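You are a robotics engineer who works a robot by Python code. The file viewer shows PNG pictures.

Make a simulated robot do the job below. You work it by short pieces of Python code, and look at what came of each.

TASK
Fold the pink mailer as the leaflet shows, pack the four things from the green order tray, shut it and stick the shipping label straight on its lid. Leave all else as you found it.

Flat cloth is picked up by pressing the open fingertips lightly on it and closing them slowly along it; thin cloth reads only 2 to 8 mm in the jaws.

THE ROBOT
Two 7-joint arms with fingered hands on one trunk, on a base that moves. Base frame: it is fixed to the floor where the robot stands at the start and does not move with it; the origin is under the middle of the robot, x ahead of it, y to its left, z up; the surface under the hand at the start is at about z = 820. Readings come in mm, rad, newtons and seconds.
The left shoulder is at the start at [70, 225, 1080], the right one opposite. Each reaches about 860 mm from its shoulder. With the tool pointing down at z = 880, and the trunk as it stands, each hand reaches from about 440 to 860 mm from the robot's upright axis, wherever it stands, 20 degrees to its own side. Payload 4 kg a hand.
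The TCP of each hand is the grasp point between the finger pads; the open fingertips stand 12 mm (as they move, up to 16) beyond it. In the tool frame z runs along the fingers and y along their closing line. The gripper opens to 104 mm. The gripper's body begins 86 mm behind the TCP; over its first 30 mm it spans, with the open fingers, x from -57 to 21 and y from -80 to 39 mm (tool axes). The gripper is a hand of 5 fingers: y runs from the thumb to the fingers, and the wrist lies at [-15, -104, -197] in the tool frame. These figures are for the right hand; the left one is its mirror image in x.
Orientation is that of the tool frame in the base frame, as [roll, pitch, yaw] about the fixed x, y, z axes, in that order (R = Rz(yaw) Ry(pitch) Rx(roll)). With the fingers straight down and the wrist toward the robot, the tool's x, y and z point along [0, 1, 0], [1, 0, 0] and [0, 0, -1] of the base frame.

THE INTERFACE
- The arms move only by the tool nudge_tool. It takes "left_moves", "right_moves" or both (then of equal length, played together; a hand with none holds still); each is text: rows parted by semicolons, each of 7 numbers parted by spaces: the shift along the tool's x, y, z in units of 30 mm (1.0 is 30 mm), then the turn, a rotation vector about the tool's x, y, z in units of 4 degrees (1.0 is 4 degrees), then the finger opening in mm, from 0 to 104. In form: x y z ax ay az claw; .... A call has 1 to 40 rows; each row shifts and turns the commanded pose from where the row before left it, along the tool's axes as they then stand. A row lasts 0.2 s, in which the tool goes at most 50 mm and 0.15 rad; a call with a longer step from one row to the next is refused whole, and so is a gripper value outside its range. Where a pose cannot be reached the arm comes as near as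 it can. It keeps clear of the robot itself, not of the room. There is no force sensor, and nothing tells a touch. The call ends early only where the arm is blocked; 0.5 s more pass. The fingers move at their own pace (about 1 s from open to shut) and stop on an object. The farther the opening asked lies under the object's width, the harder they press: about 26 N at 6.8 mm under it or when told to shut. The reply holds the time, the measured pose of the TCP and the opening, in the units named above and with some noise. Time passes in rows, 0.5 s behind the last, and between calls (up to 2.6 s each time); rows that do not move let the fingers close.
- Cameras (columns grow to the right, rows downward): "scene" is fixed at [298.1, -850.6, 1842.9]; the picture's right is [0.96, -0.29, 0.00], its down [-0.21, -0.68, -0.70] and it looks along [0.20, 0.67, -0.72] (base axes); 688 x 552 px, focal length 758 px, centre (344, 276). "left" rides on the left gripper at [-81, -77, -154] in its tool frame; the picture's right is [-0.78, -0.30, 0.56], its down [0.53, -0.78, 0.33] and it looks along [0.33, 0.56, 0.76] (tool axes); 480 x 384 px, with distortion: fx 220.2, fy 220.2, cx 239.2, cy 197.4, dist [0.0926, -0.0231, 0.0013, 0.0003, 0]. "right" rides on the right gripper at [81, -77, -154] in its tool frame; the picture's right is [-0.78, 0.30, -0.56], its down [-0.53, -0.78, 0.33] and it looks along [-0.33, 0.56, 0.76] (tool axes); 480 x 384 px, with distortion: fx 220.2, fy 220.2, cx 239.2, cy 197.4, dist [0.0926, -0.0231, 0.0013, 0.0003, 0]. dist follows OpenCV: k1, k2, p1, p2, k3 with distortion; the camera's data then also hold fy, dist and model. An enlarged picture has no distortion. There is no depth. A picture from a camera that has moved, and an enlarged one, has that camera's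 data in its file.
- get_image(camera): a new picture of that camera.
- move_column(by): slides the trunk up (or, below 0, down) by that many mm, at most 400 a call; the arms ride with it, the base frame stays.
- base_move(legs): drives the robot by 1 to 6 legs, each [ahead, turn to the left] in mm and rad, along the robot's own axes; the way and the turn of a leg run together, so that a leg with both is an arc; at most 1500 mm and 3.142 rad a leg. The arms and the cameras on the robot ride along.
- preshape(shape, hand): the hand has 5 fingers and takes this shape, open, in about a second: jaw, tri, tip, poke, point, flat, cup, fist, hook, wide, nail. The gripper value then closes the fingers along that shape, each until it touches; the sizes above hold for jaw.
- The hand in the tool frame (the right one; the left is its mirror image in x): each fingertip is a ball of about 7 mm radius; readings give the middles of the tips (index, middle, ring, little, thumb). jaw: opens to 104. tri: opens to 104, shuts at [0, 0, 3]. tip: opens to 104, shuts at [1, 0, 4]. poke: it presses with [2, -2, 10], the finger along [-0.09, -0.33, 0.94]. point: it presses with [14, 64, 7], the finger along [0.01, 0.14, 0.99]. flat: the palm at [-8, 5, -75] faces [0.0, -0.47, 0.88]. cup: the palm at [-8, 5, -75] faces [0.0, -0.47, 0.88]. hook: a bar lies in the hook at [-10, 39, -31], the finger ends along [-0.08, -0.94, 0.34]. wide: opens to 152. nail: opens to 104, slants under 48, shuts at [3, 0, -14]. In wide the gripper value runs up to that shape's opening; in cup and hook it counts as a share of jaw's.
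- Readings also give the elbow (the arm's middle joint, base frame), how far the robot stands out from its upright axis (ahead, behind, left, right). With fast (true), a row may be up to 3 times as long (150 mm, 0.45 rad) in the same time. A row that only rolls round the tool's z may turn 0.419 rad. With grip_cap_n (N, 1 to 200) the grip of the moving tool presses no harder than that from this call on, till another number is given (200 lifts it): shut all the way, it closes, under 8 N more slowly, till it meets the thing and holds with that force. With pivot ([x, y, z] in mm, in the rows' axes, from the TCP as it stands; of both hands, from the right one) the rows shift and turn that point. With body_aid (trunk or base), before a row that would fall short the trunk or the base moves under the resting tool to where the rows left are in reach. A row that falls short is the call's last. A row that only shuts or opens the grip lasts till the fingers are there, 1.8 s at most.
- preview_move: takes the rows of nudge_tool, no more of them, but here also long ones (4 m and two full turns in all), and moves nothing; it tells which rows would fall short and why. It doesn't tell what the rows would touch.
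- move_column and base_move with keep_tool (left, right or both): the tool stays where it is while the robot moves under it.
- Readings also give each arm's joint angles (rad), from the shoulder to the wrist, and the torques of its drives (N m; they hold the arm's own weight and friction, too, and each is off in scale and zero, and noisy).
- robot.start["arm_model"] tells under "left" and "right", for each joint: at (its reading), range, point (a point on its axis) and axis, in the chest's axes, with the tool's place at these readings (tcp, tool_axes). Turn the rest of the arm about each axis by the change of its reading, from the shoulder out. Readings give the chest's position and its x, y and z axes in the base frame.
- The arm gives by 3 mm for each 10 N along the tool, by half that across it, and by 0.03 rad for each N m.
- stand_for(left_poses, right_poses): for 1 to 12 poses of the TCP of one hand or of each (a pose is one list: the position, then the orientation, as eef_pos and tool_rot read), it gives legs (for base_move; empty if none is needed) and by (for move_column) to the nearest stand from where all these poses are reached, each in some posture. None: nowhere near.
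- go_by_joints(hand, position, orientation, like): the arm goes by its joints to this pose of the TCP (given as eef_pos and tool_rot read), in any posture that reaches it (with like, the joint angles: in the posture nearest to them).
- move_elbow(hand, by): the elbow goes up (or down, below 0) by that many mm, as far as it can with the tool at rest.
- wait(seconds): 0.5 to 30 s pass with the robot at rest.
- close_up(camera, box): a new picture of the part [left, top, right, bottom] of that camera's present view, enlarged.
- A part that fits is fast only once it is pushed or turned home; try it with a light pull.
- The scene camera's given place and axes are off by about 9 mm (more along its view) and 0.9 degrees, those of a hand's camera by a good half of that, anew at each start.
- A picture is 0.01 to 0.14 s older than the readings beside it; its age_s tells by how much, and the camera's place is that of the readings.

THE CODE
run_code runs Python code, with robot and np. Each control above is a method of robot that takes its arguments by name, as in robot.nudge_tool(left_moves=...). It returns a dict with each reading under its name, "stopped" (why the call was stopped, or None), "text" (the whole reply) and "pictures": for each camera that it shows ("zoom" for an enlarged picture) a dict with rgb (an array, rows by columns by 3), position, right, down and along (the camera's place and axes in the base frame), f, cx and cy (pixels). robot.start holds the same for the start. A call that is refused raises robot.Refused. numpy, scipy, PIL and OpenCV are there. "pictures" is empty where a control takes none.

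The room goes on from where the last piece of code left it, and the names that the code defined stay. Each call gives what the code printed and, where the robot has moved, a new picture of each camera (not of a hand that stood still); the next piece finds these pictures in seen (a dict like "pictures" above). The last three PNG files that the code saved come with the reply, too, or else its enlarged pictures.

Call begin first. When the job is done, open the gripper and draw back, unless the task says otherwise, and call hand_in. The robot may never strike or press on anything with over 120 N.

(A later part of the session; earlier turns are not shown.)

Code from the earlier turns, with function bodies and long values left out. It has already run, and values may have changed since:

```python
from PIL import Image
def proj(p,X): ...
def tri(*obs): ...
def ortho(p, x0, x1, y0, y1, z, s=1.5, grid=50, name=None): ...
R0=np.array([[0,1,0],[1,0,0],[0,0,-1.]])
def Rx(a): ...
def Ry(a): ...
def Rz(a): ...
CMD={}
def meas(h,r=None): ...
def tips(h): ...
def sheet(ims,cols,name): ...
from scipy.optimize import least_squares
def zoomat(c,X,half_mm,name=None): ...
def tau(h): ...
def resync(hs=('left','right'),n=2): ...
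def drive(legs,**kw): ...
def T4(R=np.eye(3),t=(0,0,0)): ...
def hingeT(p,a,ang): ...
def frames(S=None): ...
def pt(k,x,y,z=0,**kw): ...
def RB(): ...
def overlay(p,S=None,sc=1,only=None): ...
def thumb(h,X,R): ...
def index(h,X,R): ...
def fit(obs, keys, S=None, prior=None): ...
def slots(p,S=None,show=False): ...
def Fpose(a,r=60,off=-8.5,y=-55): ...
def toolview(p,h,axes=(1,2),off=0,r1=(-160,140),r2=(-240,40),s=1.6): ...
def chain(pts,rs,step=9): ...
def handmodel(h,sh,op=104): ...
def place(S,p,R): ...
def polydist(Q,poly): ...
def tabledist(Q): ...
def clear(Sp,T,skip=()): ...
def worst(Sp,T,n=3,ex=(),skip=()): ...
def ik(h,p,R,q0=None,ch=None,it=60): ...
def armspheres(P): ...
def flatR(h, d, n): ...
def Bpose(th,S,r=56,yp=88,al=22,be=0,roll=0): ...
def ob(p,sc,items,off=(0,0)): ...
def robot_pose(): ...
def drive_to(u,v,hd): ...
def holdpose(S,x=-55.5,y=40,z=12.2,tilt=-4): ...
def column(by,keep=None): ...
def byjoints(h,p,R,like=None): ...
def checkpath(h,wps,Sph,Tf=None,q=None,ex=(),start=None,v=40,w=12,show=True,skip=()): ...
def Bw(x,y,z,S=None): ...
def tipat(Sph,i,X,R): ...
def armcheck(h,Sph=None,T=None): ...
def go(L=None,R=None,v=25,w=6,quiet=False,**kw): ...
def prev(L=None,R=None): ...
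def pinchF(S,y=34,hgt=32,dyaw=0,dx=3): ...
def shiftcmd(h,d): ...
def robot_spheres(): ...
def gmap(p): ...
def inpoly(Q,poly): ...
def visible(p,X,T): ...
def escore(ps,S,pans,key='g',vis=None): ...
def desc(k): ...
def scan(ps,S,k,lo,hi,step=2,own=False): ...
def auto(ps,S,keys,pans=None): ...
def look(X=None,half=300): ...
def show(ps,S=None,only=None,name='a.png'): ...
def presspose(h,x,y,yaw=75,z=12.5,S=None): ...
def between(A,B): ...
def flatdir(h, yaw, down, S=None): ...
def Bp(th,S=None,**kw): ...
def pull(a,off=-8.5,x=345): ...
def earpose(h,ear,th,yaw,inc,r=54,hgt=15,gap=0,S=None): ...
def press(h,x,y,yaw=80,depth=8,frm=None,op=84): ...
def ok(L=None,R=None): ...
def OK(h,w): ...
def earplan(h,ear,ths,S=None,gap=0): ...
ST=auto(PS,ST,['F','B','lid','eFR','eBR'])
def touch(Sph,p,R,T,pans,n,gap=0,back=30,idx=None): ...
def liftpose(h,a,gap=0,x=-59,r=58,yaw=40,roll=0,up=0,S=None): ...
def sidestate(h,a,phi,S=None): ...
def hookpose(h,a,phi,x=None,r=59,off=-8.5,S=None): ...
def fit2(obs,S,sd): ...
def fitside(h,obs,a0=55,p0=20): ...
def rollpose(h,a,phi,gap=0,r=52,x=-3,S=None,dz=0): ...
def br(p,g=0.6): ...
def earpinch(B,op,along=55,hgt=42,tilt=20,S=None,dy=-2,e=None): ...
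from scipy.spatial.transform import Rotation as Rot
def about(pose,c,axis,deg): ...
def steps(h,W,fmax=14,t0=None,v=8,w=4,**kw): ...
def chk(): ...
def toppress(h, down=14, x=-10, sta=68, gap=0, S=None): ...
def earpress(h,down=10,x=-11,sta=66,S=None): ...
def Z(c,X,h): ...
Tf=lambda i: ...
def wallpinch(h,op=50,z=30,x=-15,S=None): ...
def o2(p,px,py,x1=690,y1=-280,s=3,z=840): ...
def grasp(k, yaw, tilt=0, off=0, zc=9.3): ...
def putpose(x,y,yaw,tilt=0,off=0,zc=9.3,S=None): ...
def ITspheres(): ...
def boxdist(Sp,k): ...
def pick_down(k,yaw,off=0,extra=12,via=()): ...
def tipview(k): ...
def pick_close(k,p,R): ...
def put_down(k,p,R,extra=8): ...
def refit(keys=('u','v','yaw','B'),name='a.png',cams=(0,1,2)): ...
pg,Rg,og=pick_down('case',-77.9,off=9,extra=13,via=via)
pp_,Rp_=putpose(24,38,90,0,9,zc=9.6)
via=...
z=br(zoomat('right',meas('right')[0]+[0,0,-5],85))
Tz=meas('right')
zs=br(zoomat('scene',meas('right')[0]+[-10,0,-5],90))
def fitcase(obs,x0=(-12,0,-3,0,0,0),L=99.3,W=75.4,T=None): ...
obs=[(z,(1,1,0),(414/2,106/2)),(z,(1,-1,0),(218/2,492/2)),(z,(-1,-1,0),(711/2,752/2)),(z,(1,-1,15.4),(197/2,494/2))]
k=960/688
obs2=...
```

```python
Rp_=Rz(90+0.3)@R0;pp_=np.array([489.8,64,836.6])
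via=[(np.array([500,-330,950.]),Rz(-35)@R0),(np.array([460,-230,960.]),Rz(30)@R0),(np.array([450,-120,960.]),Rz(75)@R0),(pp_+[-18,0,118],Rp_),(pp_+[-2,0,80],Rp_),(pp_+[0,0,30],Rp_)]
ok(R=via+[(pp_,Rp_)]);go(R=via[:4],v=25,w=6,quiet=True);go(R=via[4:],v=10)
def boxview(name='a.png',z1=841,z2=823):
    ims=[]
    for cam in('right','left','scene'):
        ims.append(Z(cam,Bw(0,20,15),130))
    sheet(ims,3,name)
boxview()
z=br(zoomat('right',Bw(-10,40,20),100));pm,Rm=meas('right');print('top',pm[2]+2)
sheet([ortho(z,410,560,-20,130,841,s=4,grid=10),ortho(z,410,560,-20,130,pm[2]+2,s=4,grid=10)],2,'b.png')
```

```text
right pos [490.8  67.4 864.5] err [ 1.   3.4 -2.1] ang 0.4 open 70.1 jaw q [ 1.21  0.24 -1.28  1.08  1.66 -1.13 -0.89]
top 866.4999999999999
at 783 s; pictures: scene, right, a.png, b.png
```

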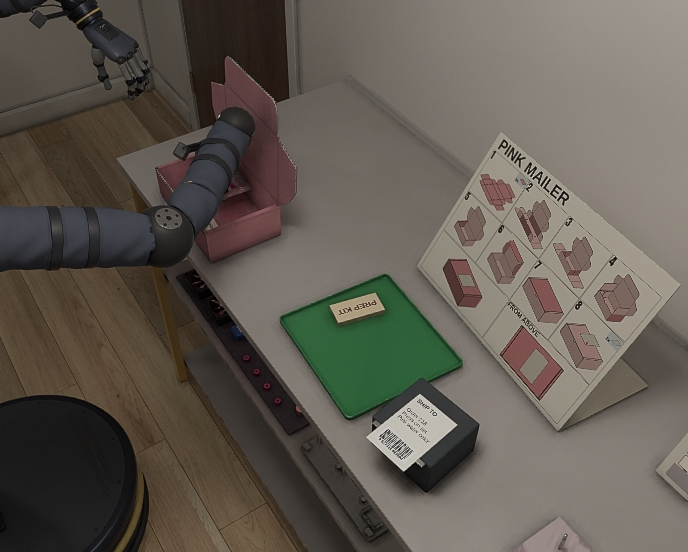

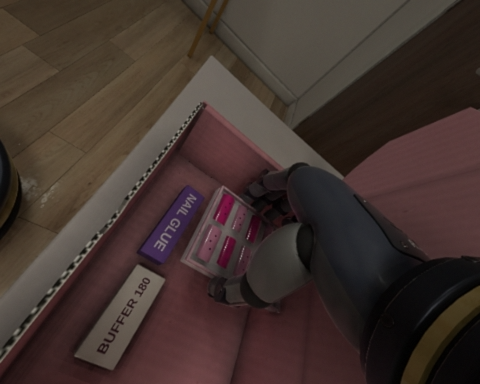

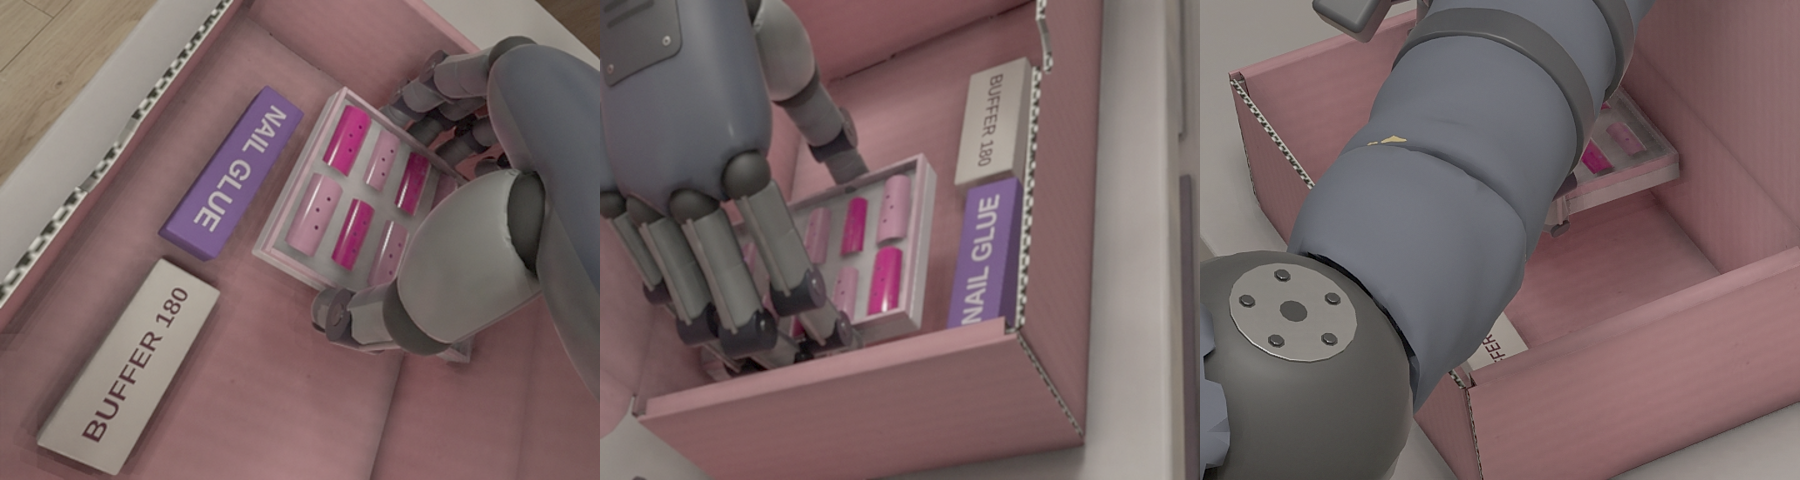

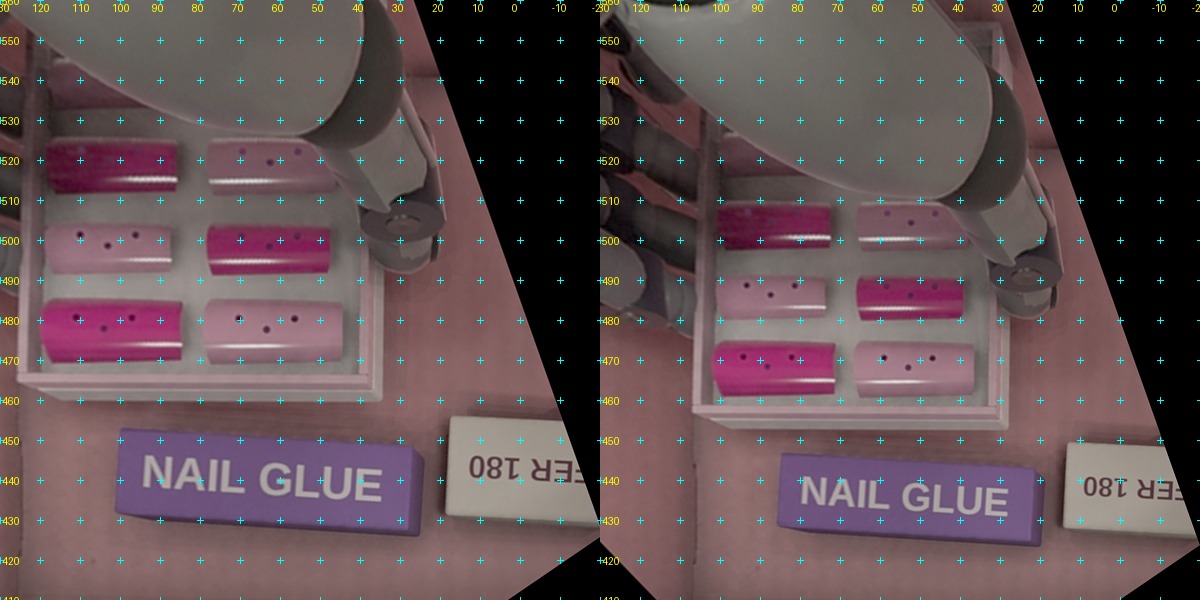

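```python
put_down('case',pp_+[-2.3,-3,0.3],Rp_,extra=6)
ims=[Z('right',Bw(0,0,0),140)]
p,R=CMD['right']
via=[(p+[-25,-20,15],R,58),(np.array([450,-130,965.]),Rz(70)@R0,58),(np.array([460,-230,965.]),Rz(10)@R0,58),(np.array([530,-330,950.]),Rz(-70)@R0,58)]
p,R=grasp('prep',-101.2,0,8);checkpath('right',via+[(p+[0,0,70],R),(p,R)],handmodel('right','jaw',58))
pg,Rg,og=pick_down('prep',-101.2,off=8,extra=13,via=via)
tipview('prep');print(np.round(tips('right'),1));sheet(ims,1,'b.png')
```

```text
right pos [487.9  65.4 842.4] err [0.4 4.4 5.5] ang 0.4 open 70.2 jaw q [ 1.17  0.23 -1.28  1.07  1.64 -1.1  -0.92]
F [ 0.5 -0.8  9.1]
0 q [ 1.33  0.38 -1.24  1.35  1.7  -1.24 -0.69] err 0.0 marg 0.77 (50.9, 'lid', 22) (85.6, 'tuck', 20)
1 q [ 1.24  0.86 -1.15  1.66  1.67 -1.18 -0.5 ] err 0.0 marg 0.78 (51.8, 'lid', 3) (102.7, 'tuck', 20)
2 q [ 1.18  1.08 -1.14  1.93  1.04 -1.2   0.69] err 0.0 marg 0.58 (51.9, 'dR', 3) (220.8, 'dR', 20)
3 q [ 1.34  0.76 -1.3   1.41  0.76 -1.8   1.75] err 0.0 marg 0.20 (99.4, 'tuck', 9) (163.8, 'dR', 20)
4 q [ 1.4   0.42 -1.41  0.65  0.82 -1.77  1.97] err 0.0 marg 0.20 (74.1, 'table', 0) (102.3, 'dR', 20)
5 q [ 1.29  0.33 -1.36  0.48  0.74 -1.63  1.96] err 0.0 marg 0.30 (4.1, 'table', 0) (68.7, 'dR', 20)
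{'prep': np.float64(5.5), 'glue': np.float64(33.6), 'buffer': np.float64(34.4), 'case': np.float64(29.8)}
right pos [ 573.5 -354.   861. ] err [-2.4  1.7  0.6] ang 0.3 open 57.5 jaw q [ 1.28  0.36 -1.2   0.58  0.61 -1.72  1.93]
[[ 572.5 -390.7  856. ]
 [ 555.1 -387.1  857.4]
 [ 540.  -385.3  861.2]
 [ 525.1 -384.   874. ]
 [ 581.3 -317.2  858.4]]
at 796 s; pictures: scene, right, a.png, b.png
```

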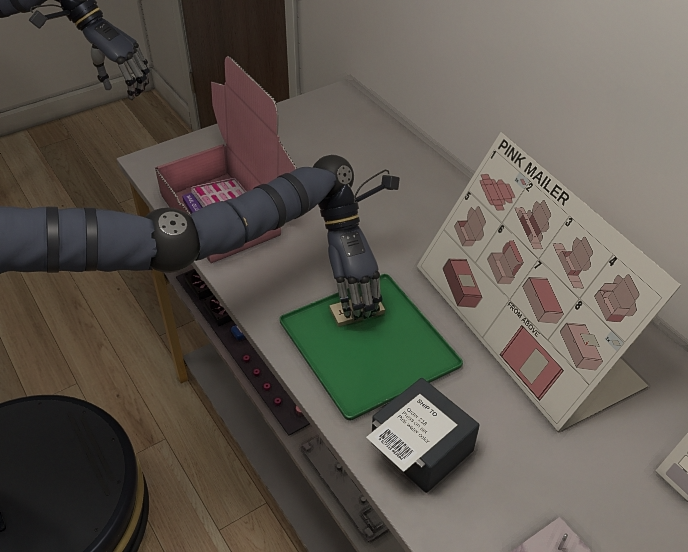

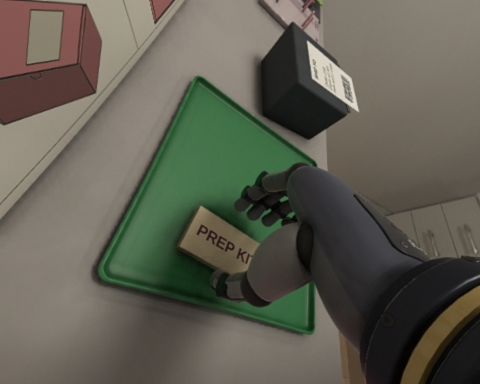

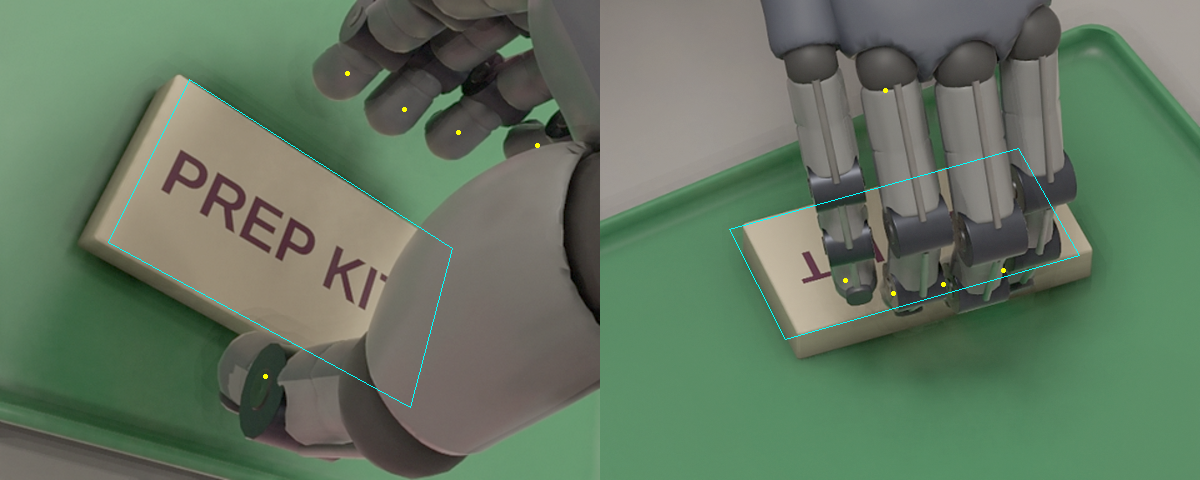

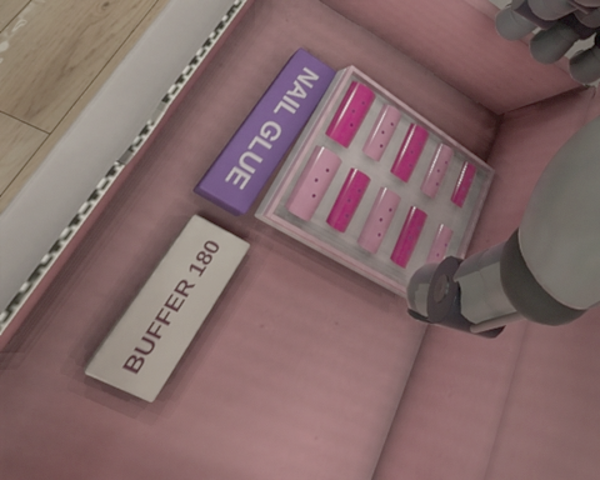

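```python
pg=pg+[4,-1.5,-0.5]
go(R=[(pg+[0,0,20],Rg),(pg,Rg)],v=8);print(np.round(tips('right'),1))
go(R=[(pg,Rg,32)],grip_cap_n=12)
go(R=[(pg+[0,0,15],Rg),(pg+[-15,0,80],Rg)],v=15)
z=br(zoomat('right',meas('right')[0]+[0,0,-5],75));zs=br(zoomat('scene',meas('right')[0]+[-10,0,-5],80));Tz=meas('right')
sheet([np.array(Image.fromarray(x['rgb']).resize((900,720),Image.BICUBIC)) for x in(z,zs)],2,'a.png')
PS=refit(cams=(0,2),name='b.png')
sheet([Z('left',Bw(0,30,10),90),Z('scene',Bw(0,30,10),90)],2,'c.png')
```

```text
right pos [ 579.  -355.6  836.4] err [-1.   1.6  1.5] ang 0.2 open 57.8 jaw q [ 1.26  0.3  -1.2   0.43  0.59 -1.63  1.91]
[[ 578.  -392.3  831.4]
 [ 560.6 -388.7  832.8]
 [ 545.4 -387.   836.5]
 [ 530.5 -385.6  849.3]
 [ 586.8 -318.8  833.8]]
right pos [ 578.6 -355.4  836.8] err [-1.3  1.8  1.9] ang 0.1 open 41.1 jaw q [ 1.26  0.3  -1.2   0.43  0.59 -1.63  1.91]
right pos [ 563.9 -354.9  911.9] err [-1.   2.3 -3. ] ang 0.3 open 39.3 jaw q [ 1.33  0.47 -1.22  0.8   0.66 -1.87  1.96]
{'u': 476.7, 'v': 26.9, 'yaw': 0.1, 'B': 85.5}
at 800 s; pictures: scene, right, a.png, b.png, c.png
```

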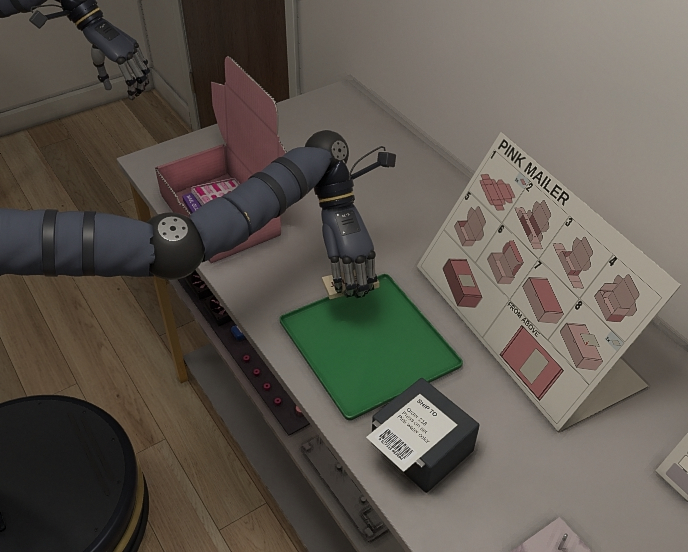

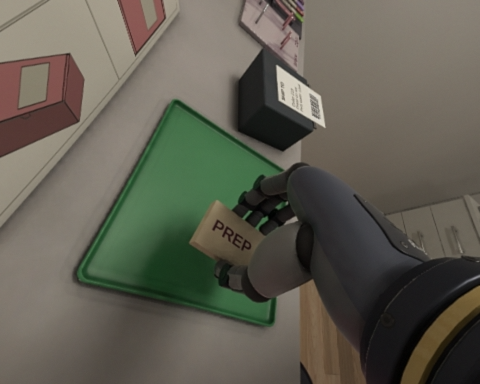

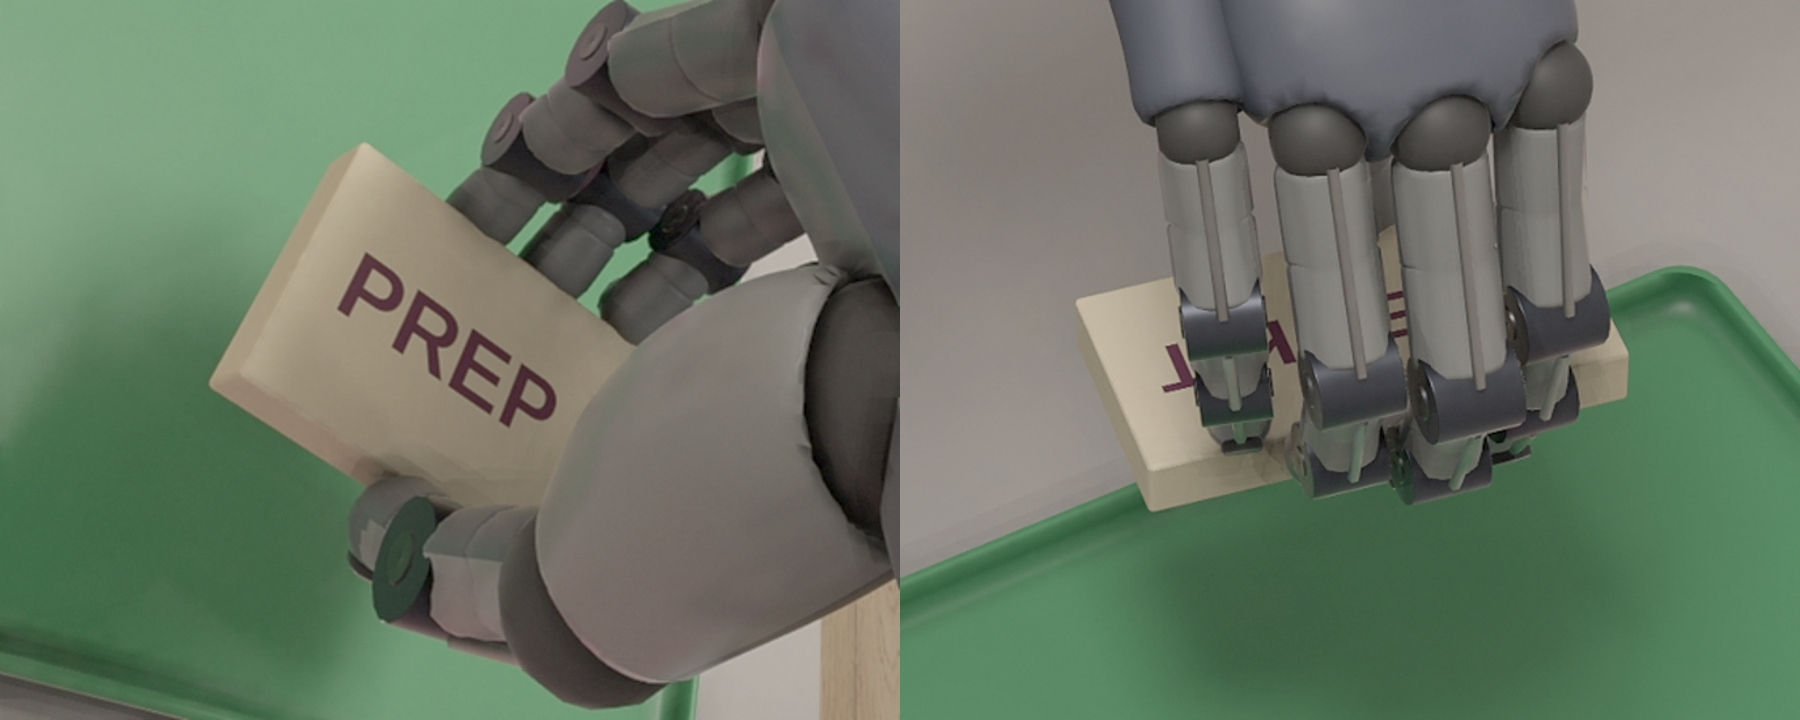

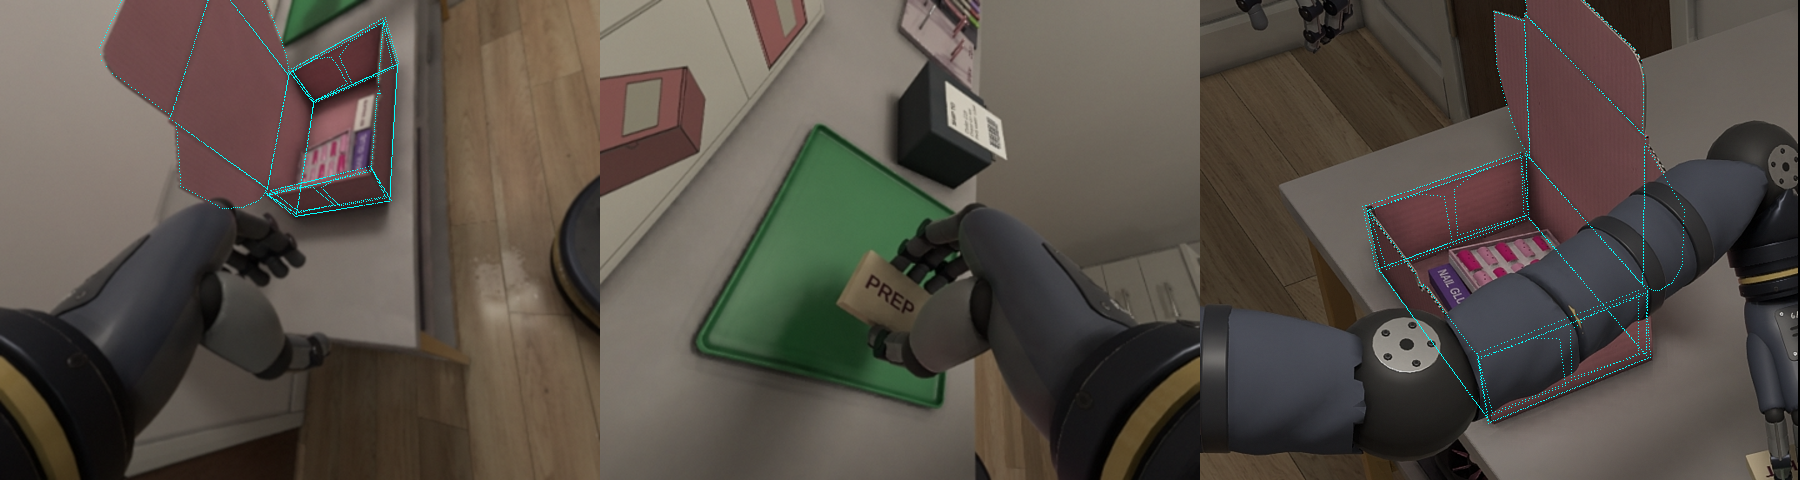

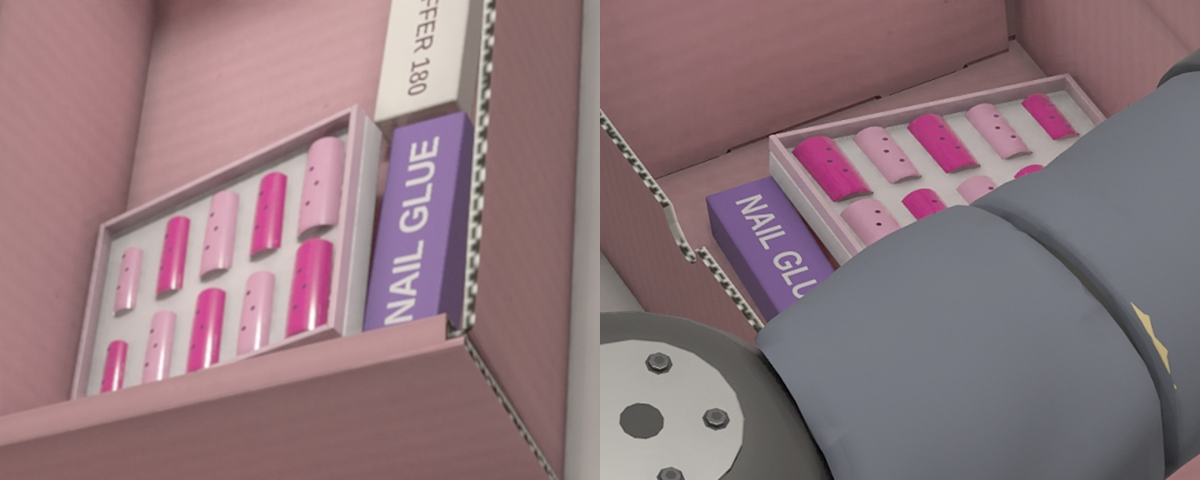

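```python
k1=900/480;k2=900/688
obs=[(z,(1,1,0),(365/k1,146/k1)),(z,(1,-1,0),(240/k1,372/k1)),(z,(1,-1,13.3),(211/k1,383/k1)),(zs,(-1,-1,0),(177/k2,302/k2)),(zs,(-1,1,0),(246/k2,468/k2)),(zs,(-1,1,13.3),(252/k2,511/k2)),(zs,(1,1,0),(727/k2,356/k2))]
x=fitcase(obs,x0=(-11,0,0,0,0,0),L=88.7,W=44.3,T=Tz)
Rp_=Rz(90)@R0;pp_=np.array([503.5+x[0],-20-x[1],823+13.3+x[2]+0.5]);print(pp_)
via=[(np.array([520,-330,950.]),Rz(-60)@R0),(np.array([460,-240,960.]),Rz(10)@R0),(np.array([450,-130,960.]),Rz(75)@R0),(pp_+[-18,0,118],Rp_),(pp_+[-2,0,80],Rp_),(pp_+[0,0,30],Rp_)]
checkpath('right',via+[(pp_,Rp_)],handmodel('right','jaw',50))
ok(R=via+[(pp_,Rp_)]);go(R=via[:4],v=25,w=6,quiet=True);go(R=via[4:],v=10)
z=br(zoomat('right',Bw(-10,-25,20),100));pm,Rm=meas('right')
sheet([ortho(z,410,560,-90,60,837,s=4,grid=10),ortho(z,410,560,-90,60,pm[2]-x[2],s=4,grid=10)],2,'b.png')
```

```text
[-10.7   0.1  -3.2  -2.3  -1.6   2. ] [-0.2 -7.2 -1.4  0.  -2.9  1.3 -5.4 -2.4  2.9 -3.  -2.4  5.9 -1.  -0.2]
[492.777 -20.06  833.562]
0 q [ 1.36  0.85 -1.36  1.53  0.79 -1.7   1.66] err 0.0 marg 0.16 (92.4, 'table', 0) (122.6, 'dR', 20)
1 q [ 1.18  1.1  -1.15  1.93  1.04 -1.17  0.67] err 0.0 marg 0.38 (102.7, 'dR', 0) (200.0, 'dR', 20)
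2 q [ 1.22  0.84 -1.13  1.62  1.71 -1.21 -0.62] err 0.0 marg 0.61 (51.9, 'dR', 49) (191.7, 'dR', 20)
3 q [ 1.29  0.5  -1.21  1.35  1.74 -1.27 -0.81] err 0.0 marg 0.73 (37.3, 'lid', 22) (91.9, 'tuck', 20)
4 q [ 1.26  0.46 -1.24  1.24  1.74 -1.23 -0.9 ] err 0.0 marg 0.76 (18.4, 'lid', 22) (71.2, 'tuck', 20)
5 q [ 1.19  0.43 -1.27  1.18  1.73 -1.16 -0.98] err 0.0 marg 0.81 (12.5, 'lid', 22) (53.4, 'dR', 20)
6 q [ 1.15  0.42 -1.28  1.13  1.73 -1.13 -1.03] err 0.0 marg 0.82 (-0.3, 'base', 0) (43.7, 'dR', 20)
right pos [496.2 -16.4 861.8] err [ 3.4  3.7 -1.8] ang 0.3 open 38.8 jaw q [ 1.19  0.42 -1.26  1.17  1.72 -1.16 -0.98]
at 811 s; pictures: scene, right, b.png
```

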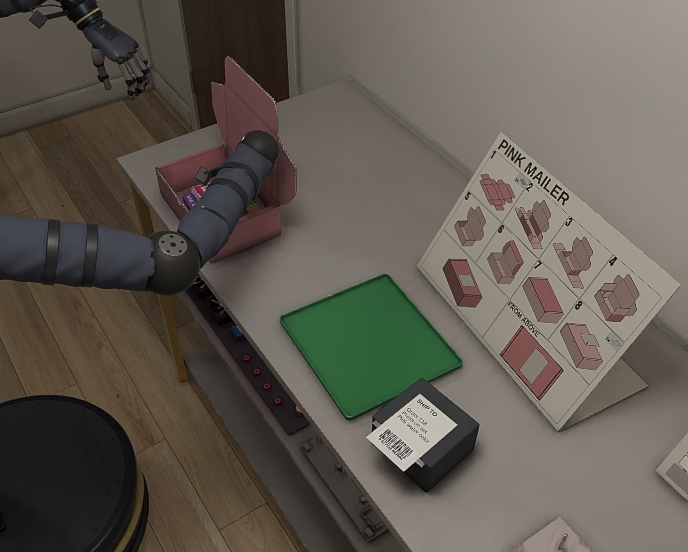

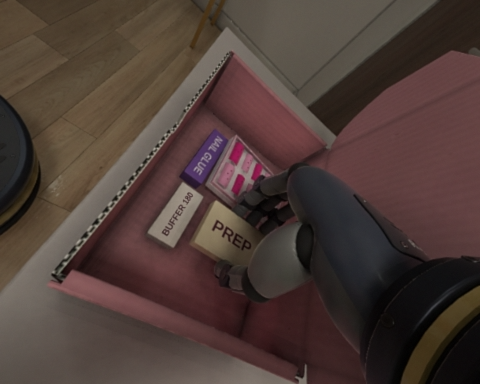

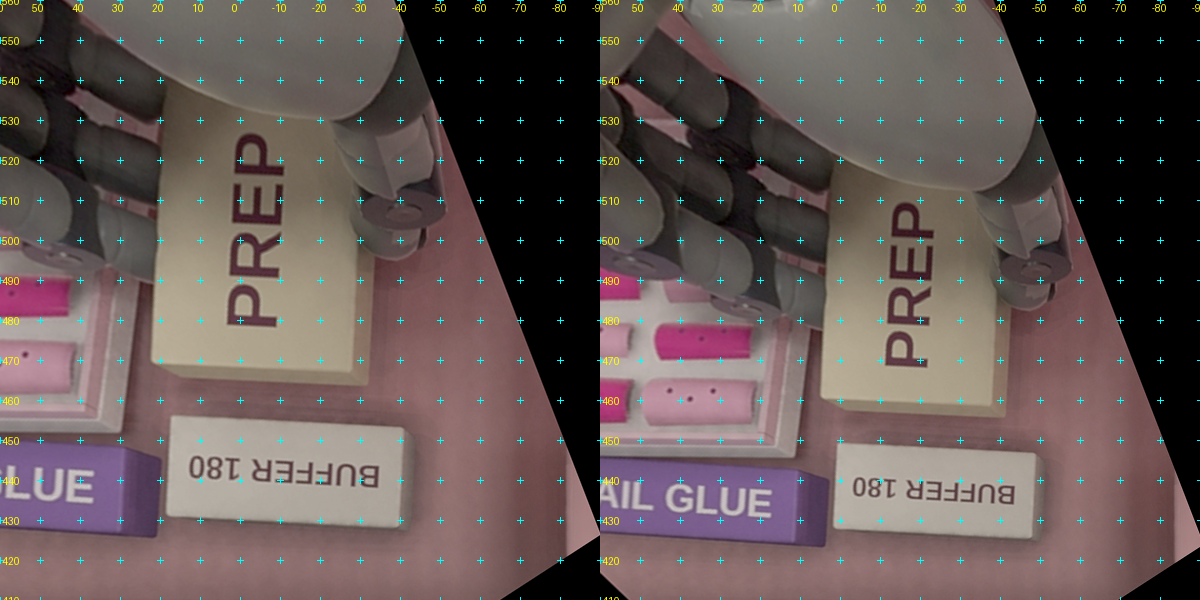

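```python
put_down('prep',np.r_[pp_[0]-1,pp_[1]-6,836.3],Rp_,extra=6)
p,R=CMD['right']
# closed fingertips on the glue's top, row along the glue
Rg=Rz(0)@Ry(10)@R0
pgl=np.array([438,82,841+11.5])
w=[(p+[-30,0,10],R,0),(np.array([440,20,960.]),Rz(45)@R0,0),(pgl+[0,0,100],Rg,0),(pgl+[0,0,10],Rg,0)]
checkpath('right',w+[(pgl+[-8,0,-3],Rg)],lambda o:handmodel('right','jaw',o));ok(R=w);go(R=w,v=20,grip_cap_n=26)
print(np.round(tips('right'),1));boxview()
```

```text
right pos [493.8 -23.4 834.5] err [ 2.   2.7 -1.8] ang 0.3 open 38.8 jaw q [ 1.14  0.42 -1.26  1.14  1.72 -1.14 -1.03]
F [-0.2 -0.7  0.7]
0 q [ 1.3   0.54 -1.22  1.42  1.75 -1.26 -0.78] err 0.0 marg 0.74 (50.7, 'lid', 22) (106.6, 'tuck', 20)
1 q [ 1.3   0.55 -1.3   1.81  1.1  -1.16  0.47] err 0.0 marg 0.70 (54.2, 'lid', 22) (122.8, 'tuck', 20)
2 q [ 1.34  0.18 -1.33  1.6   0.88 -1.66  1.31] err 0.0 marg 0.34 (56.5, 'F', 4) (175.6, 'tuck', 20)
3 q [ 1.19  0.18 -1.41  1.54  0.73 -1.53  1.32] err 0.0 marg 0.39 (9.9, 'F', 59) (140.1, 'F', 19)
4 q [ 1.16  0.19 -1.42  1.56  0.71 -1.52  1.33] err 0.0 marg 0.48 (-1.5, 'F', 58) (129.8, 'F', 20)
right pos [439.2  84.  859.8] err [ 1.2  2.  -2.7] ang 0.5 open 0.0 jaw q [ 1.27  0.19 -1.51  1.54  0.82 -1.46  1.38]
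[[441.3  90.  854.8]
 [440.3  72.5 856.1]
 [443.1  57.1 859.1]
 [447.1  41.9 870.7]
 [439.1  81.6 859.5]]
at 821 s; pictures: scene, right, a.png
```

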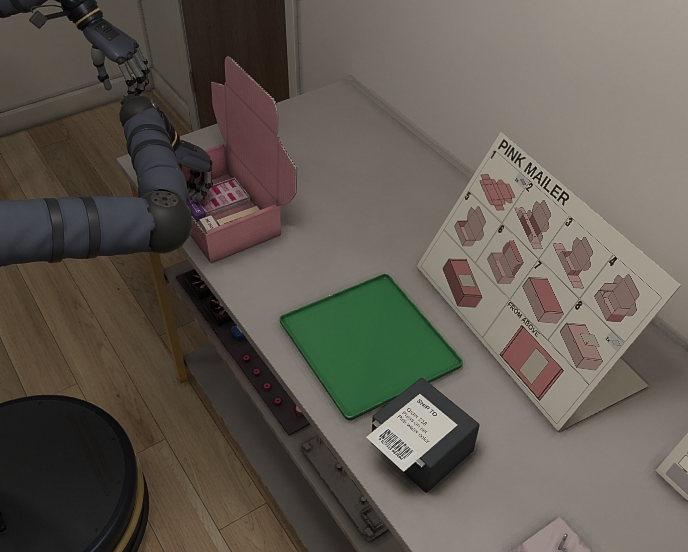

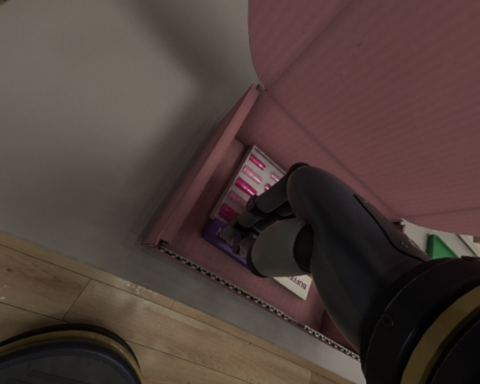

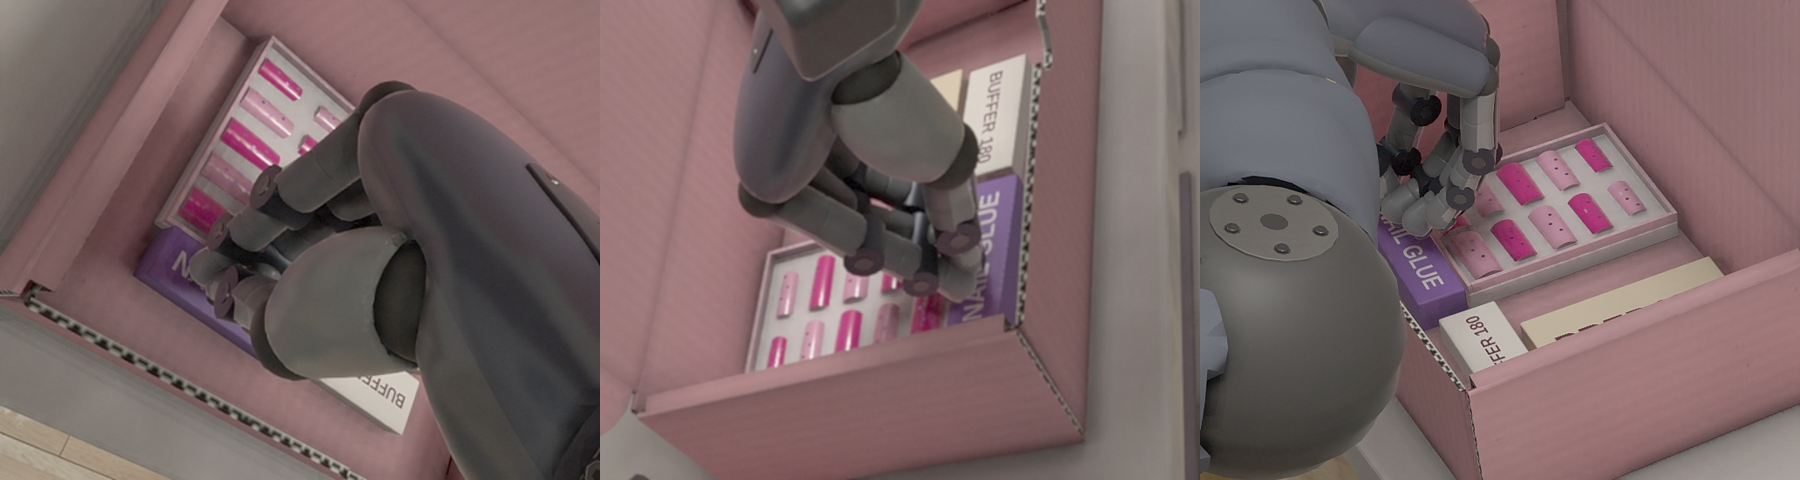

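```python
t0=tau('right')
steps('right',[(pgl+d,Rg) for d in([-2,0,3],[-2,0,0],[-3,0,-1.5],[-6,0,-1.5],[-9,0,-1.5])],t0=t0,fmax=10,v=4)
print(np.round(tips('right'),1))
go(R=[(pgl+[-8,0,15],Rg),(pgl+[-5,0,90],Rg),(np.array([420,-60,985.]),R0)],v=15)
boxview()
```

```text
0 err [0.7 2.4 0.5] F [-1.6 -2.3  1.8] open 0.0 /0
1 err [-0.   2.4 -0.8] F [-1.5 -2.5  1.9] open 0.0 /0
2 err [-0.2  2.8  0.9] F [ 0.1 -0.4  0.7] open 0.0 /0
3 err [0.8 0.9 0.7] F [-0.1 -0.6  1.3] open 0.0 /0
4 err [-0.2  2.9  1. ] F [-0.2 -0.6  1.8] open 0.0 /0
[[431.   90.8 847. ]
 [430.   73.3 848.3]
 [432.7  57.9 851.3]
 [436.7  42.8 862.9]
 [428.7  82.5 851.7]]
right pos [420.6 -58.3 985.6] err [0.6 1.7 0.6] ang 0.2 open 0.0 jaw q [ 1.43  0.65 -1.4   2.06  0.88 -1.57  1.35]
at 828 s; pictures: scene, right, a.png
```

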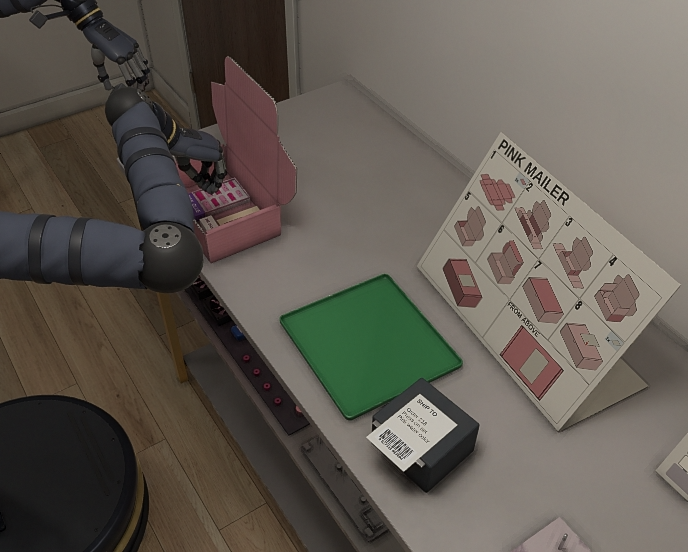

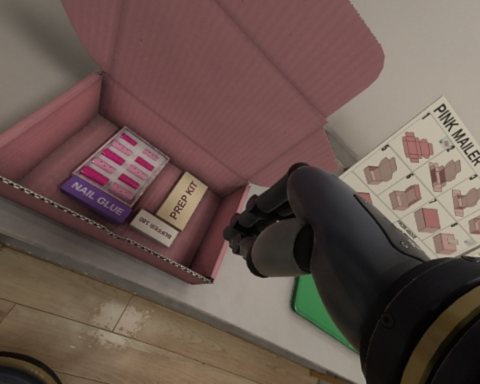

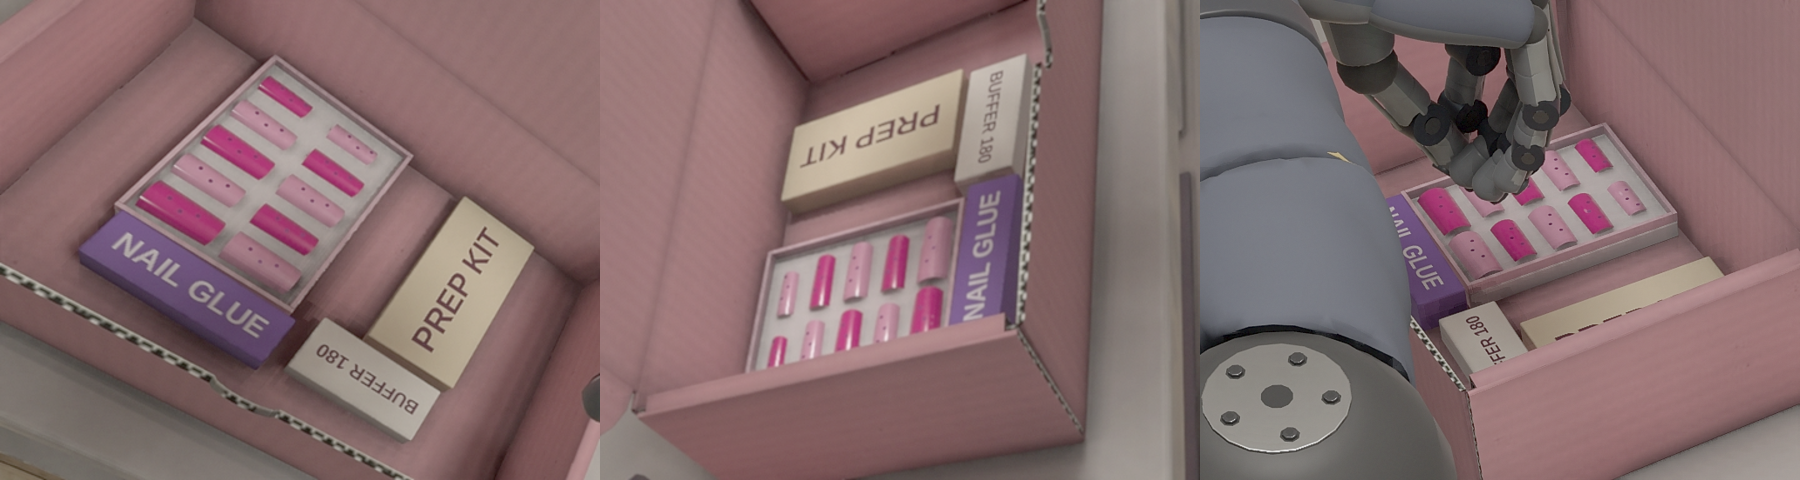

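```python
PS=refit(keys=('u','v','yaw','B','dL','dR','tuck'))
def lidR(S=None):
    # rotation that leans W's vertical frame with the lid (identity for an upright lid)
    S=S or ST;return Rz(S['yaw'])@Ry(90-S['B']-S['lid'])
def flappose(h,psi,chi,op,s=95,d=50,beta=88,S=None,off=0):
    S=dict(S or ST);sd=-1 if h=='right' else 1;k='dR' if h=='right' else 'dL';S[k]=psi
    R=lidR(S)@Rz(sd*chi)@Rx(-sd*beta)@R0
    X=(frames(S)[k]@[148+s,sd*(108+d),off,1])[:3]
    return (X-R@[0,-3,3.5],R,op)
SQ=[(0,0),(15,10),(30,20),(45,31),(60,42),(75,54),(85,62)]
FP={}
for h in('left','right'):
    k='dR' if h=='right' else 'dL'
    pre=flappose(h,ST[k],0,40,d=130);sd=-1 if h=='right' else 1
    p0=CMD[h][0]
    via=[(np.array([470,ST['v']+sd*300,1010.]),Rx(-sd*45)@R0,40)]
    FP[h]=via+[pre,flappose(h,ST[k],0,40)]+[flappose(h,a,c,0) for a,c in SQ]
    Tf=lambda i: frames() if i<3 else frames(dict(ST,dL=SQ[i-3][0],dR=SQ[i-3][0]))
    checkpath(h,FP[h],lambda o:handmodel(h,'jaw',max(o,3)),Tf,skip=())
print([between(place(handmodel('left','jaw',3),*a[:2]),place(handmodel('right','jaw',3),*b[:2])) for a,b in zip(FP['left'],FP['right'])])
print(prev(FP['left'],FP['right']))
```

```text
{'u': 477.6, 'v': 26.2, 'yaw': 0.7, 'B': 85.3, 'dL': -1.3, 'dR': -0.5, 'tuck': 2.9}
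0 q [ 1.11  1.27 -1.12  1.69  1.93 -0.71  0.43] err 0.0 marg 0.76 (130.8, 'dL', 0) (318.0, 'table', 20)
1 q [ 0.83  0.78 -0.8   1.08  2.58 -0.8   0.01] err 0.0 marg 0.28 (62.5, 'dL', 4) (182.6, 'table', 20)
2 q [ 0.84  0.73 -0.9   1.23  2.55 -0.59  0.06] err 0.0 marg 0.31 (16.2, 'dL', 4) (143.0, 'table', 20)
3 q [ 0.83  0.73 -0.9   1.24  2.55 -0.58  0.06] err 0.0 marg 0.31 (-2.3, 'dL', 4) (143.1, 'table', 20)
4 q [ 0.78  0.84 -0.95  1.5   2.53 -0.24  0.13] err 0.0 marg 0.33 (-2.4, 'dL', 4) (140.8, 'table', 20)
5 q [ 0.83  0.93 -1.14  1.7   2.51  0.13  0.23] err 0.0 marg 0.36 (-2.6, 'dL', 4) (140.6, 'table', 20)
6 q [ 1.    0.95 -1.42  1.86  2.6   0.55  0.23] err 0.0 marg 0.26 (-2.7, 'dL', 4) (149.3, 'table', 20)
7 q [ 1.01  0.88 -1.47  1.97  2.69  0.91  0.12] err 0.0 marg 0.17 (-2.9, 'dL', 4) (149.7, 'SL', 20)
8 q [ 0.92  0.73 -1.39  2.    2.7   1.25 -0.01] err 0.0 marg 0.16 (-3.1, 'dL', 4) (128.3, 'SL', 20)
9 q [ 0.85  0.6  -1.31  1.97  2.65  1.44 -0.11] err 0.0 marg 0.21 (-3.2, 'dL', 4) (118.0, 'SL', 20)
0 q [ 1.05  1.32 -1.07  1.67  1.99 -0.73  0.36] err 0.0 marg 0.43 (82.6, 'SR', 1) (243.7, 'tuck', 20)
1 q [ 0.83  0.78 -0.78  1.    2.58 -0.89 -0.01] err 0.0 marg 0.28 (62.8, 'dR', 4) (129.1, 'table', 20)
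2 q [ 0.83  0.74 -0.86  1.19  2.55 -0.66  0.04] err 0.0 marg 0.30 (16.2, 'dR', 4) (128.3, 'table', 20)
3 q [ 0.83  0.74 -0.86  1.19  2.56 -0.66  0.04] err 0.0 marg 0.31 (-2.3, 'dR', 4) (128.3, 'table', 20)
4 q [ 0.74  0.86 -0.89  1.46  2.54 -0.32  0.11] err 0.0 marg 0.32 (-2.4, 'dR', 4) (131.9, 'table', 20)
5 q [ 0.75  0.95 -1.02  1.67  2.51  0.04  0.2 ] err 0.0 marg 0.35 (-2.6, 'dR', 4) (138.4, 'table', 20)
6 q [ 0.93  1.   -1.33  1.85  2.57  0.46  0.24] err 0.0 marg 0.29 (-2.7, 'dR', 4) (150.9, 'table', 20)
7 q [ 0.98  0.94 -1.43  1.96  2.67  0.84  0.14] err 0.0 marg 0.19 (-2.9, 'dR', 4) (150.3, 'SR', 20)
8 q [ 0.92  0.81 -1.39  2.01  2.71  1.19  0.02] err 0.0 marg 0.16 (-3.1, 'dR', 4) (129.9, 'SR', 20)
9 q [ 0.85  0.68 -1.31  2.    2.67  1.39 -0.07] err 0.0 marg 0.19 (-3.2, 'dR', 4) (119.7, 'SR', 20)
[571.9, 460.5, 300.6, 300.6, 298.5, 286.4, 268.2, 245.5, 219.3, 159.0]
every row is in reach
at 828 s; pictures: scene, a.png
```

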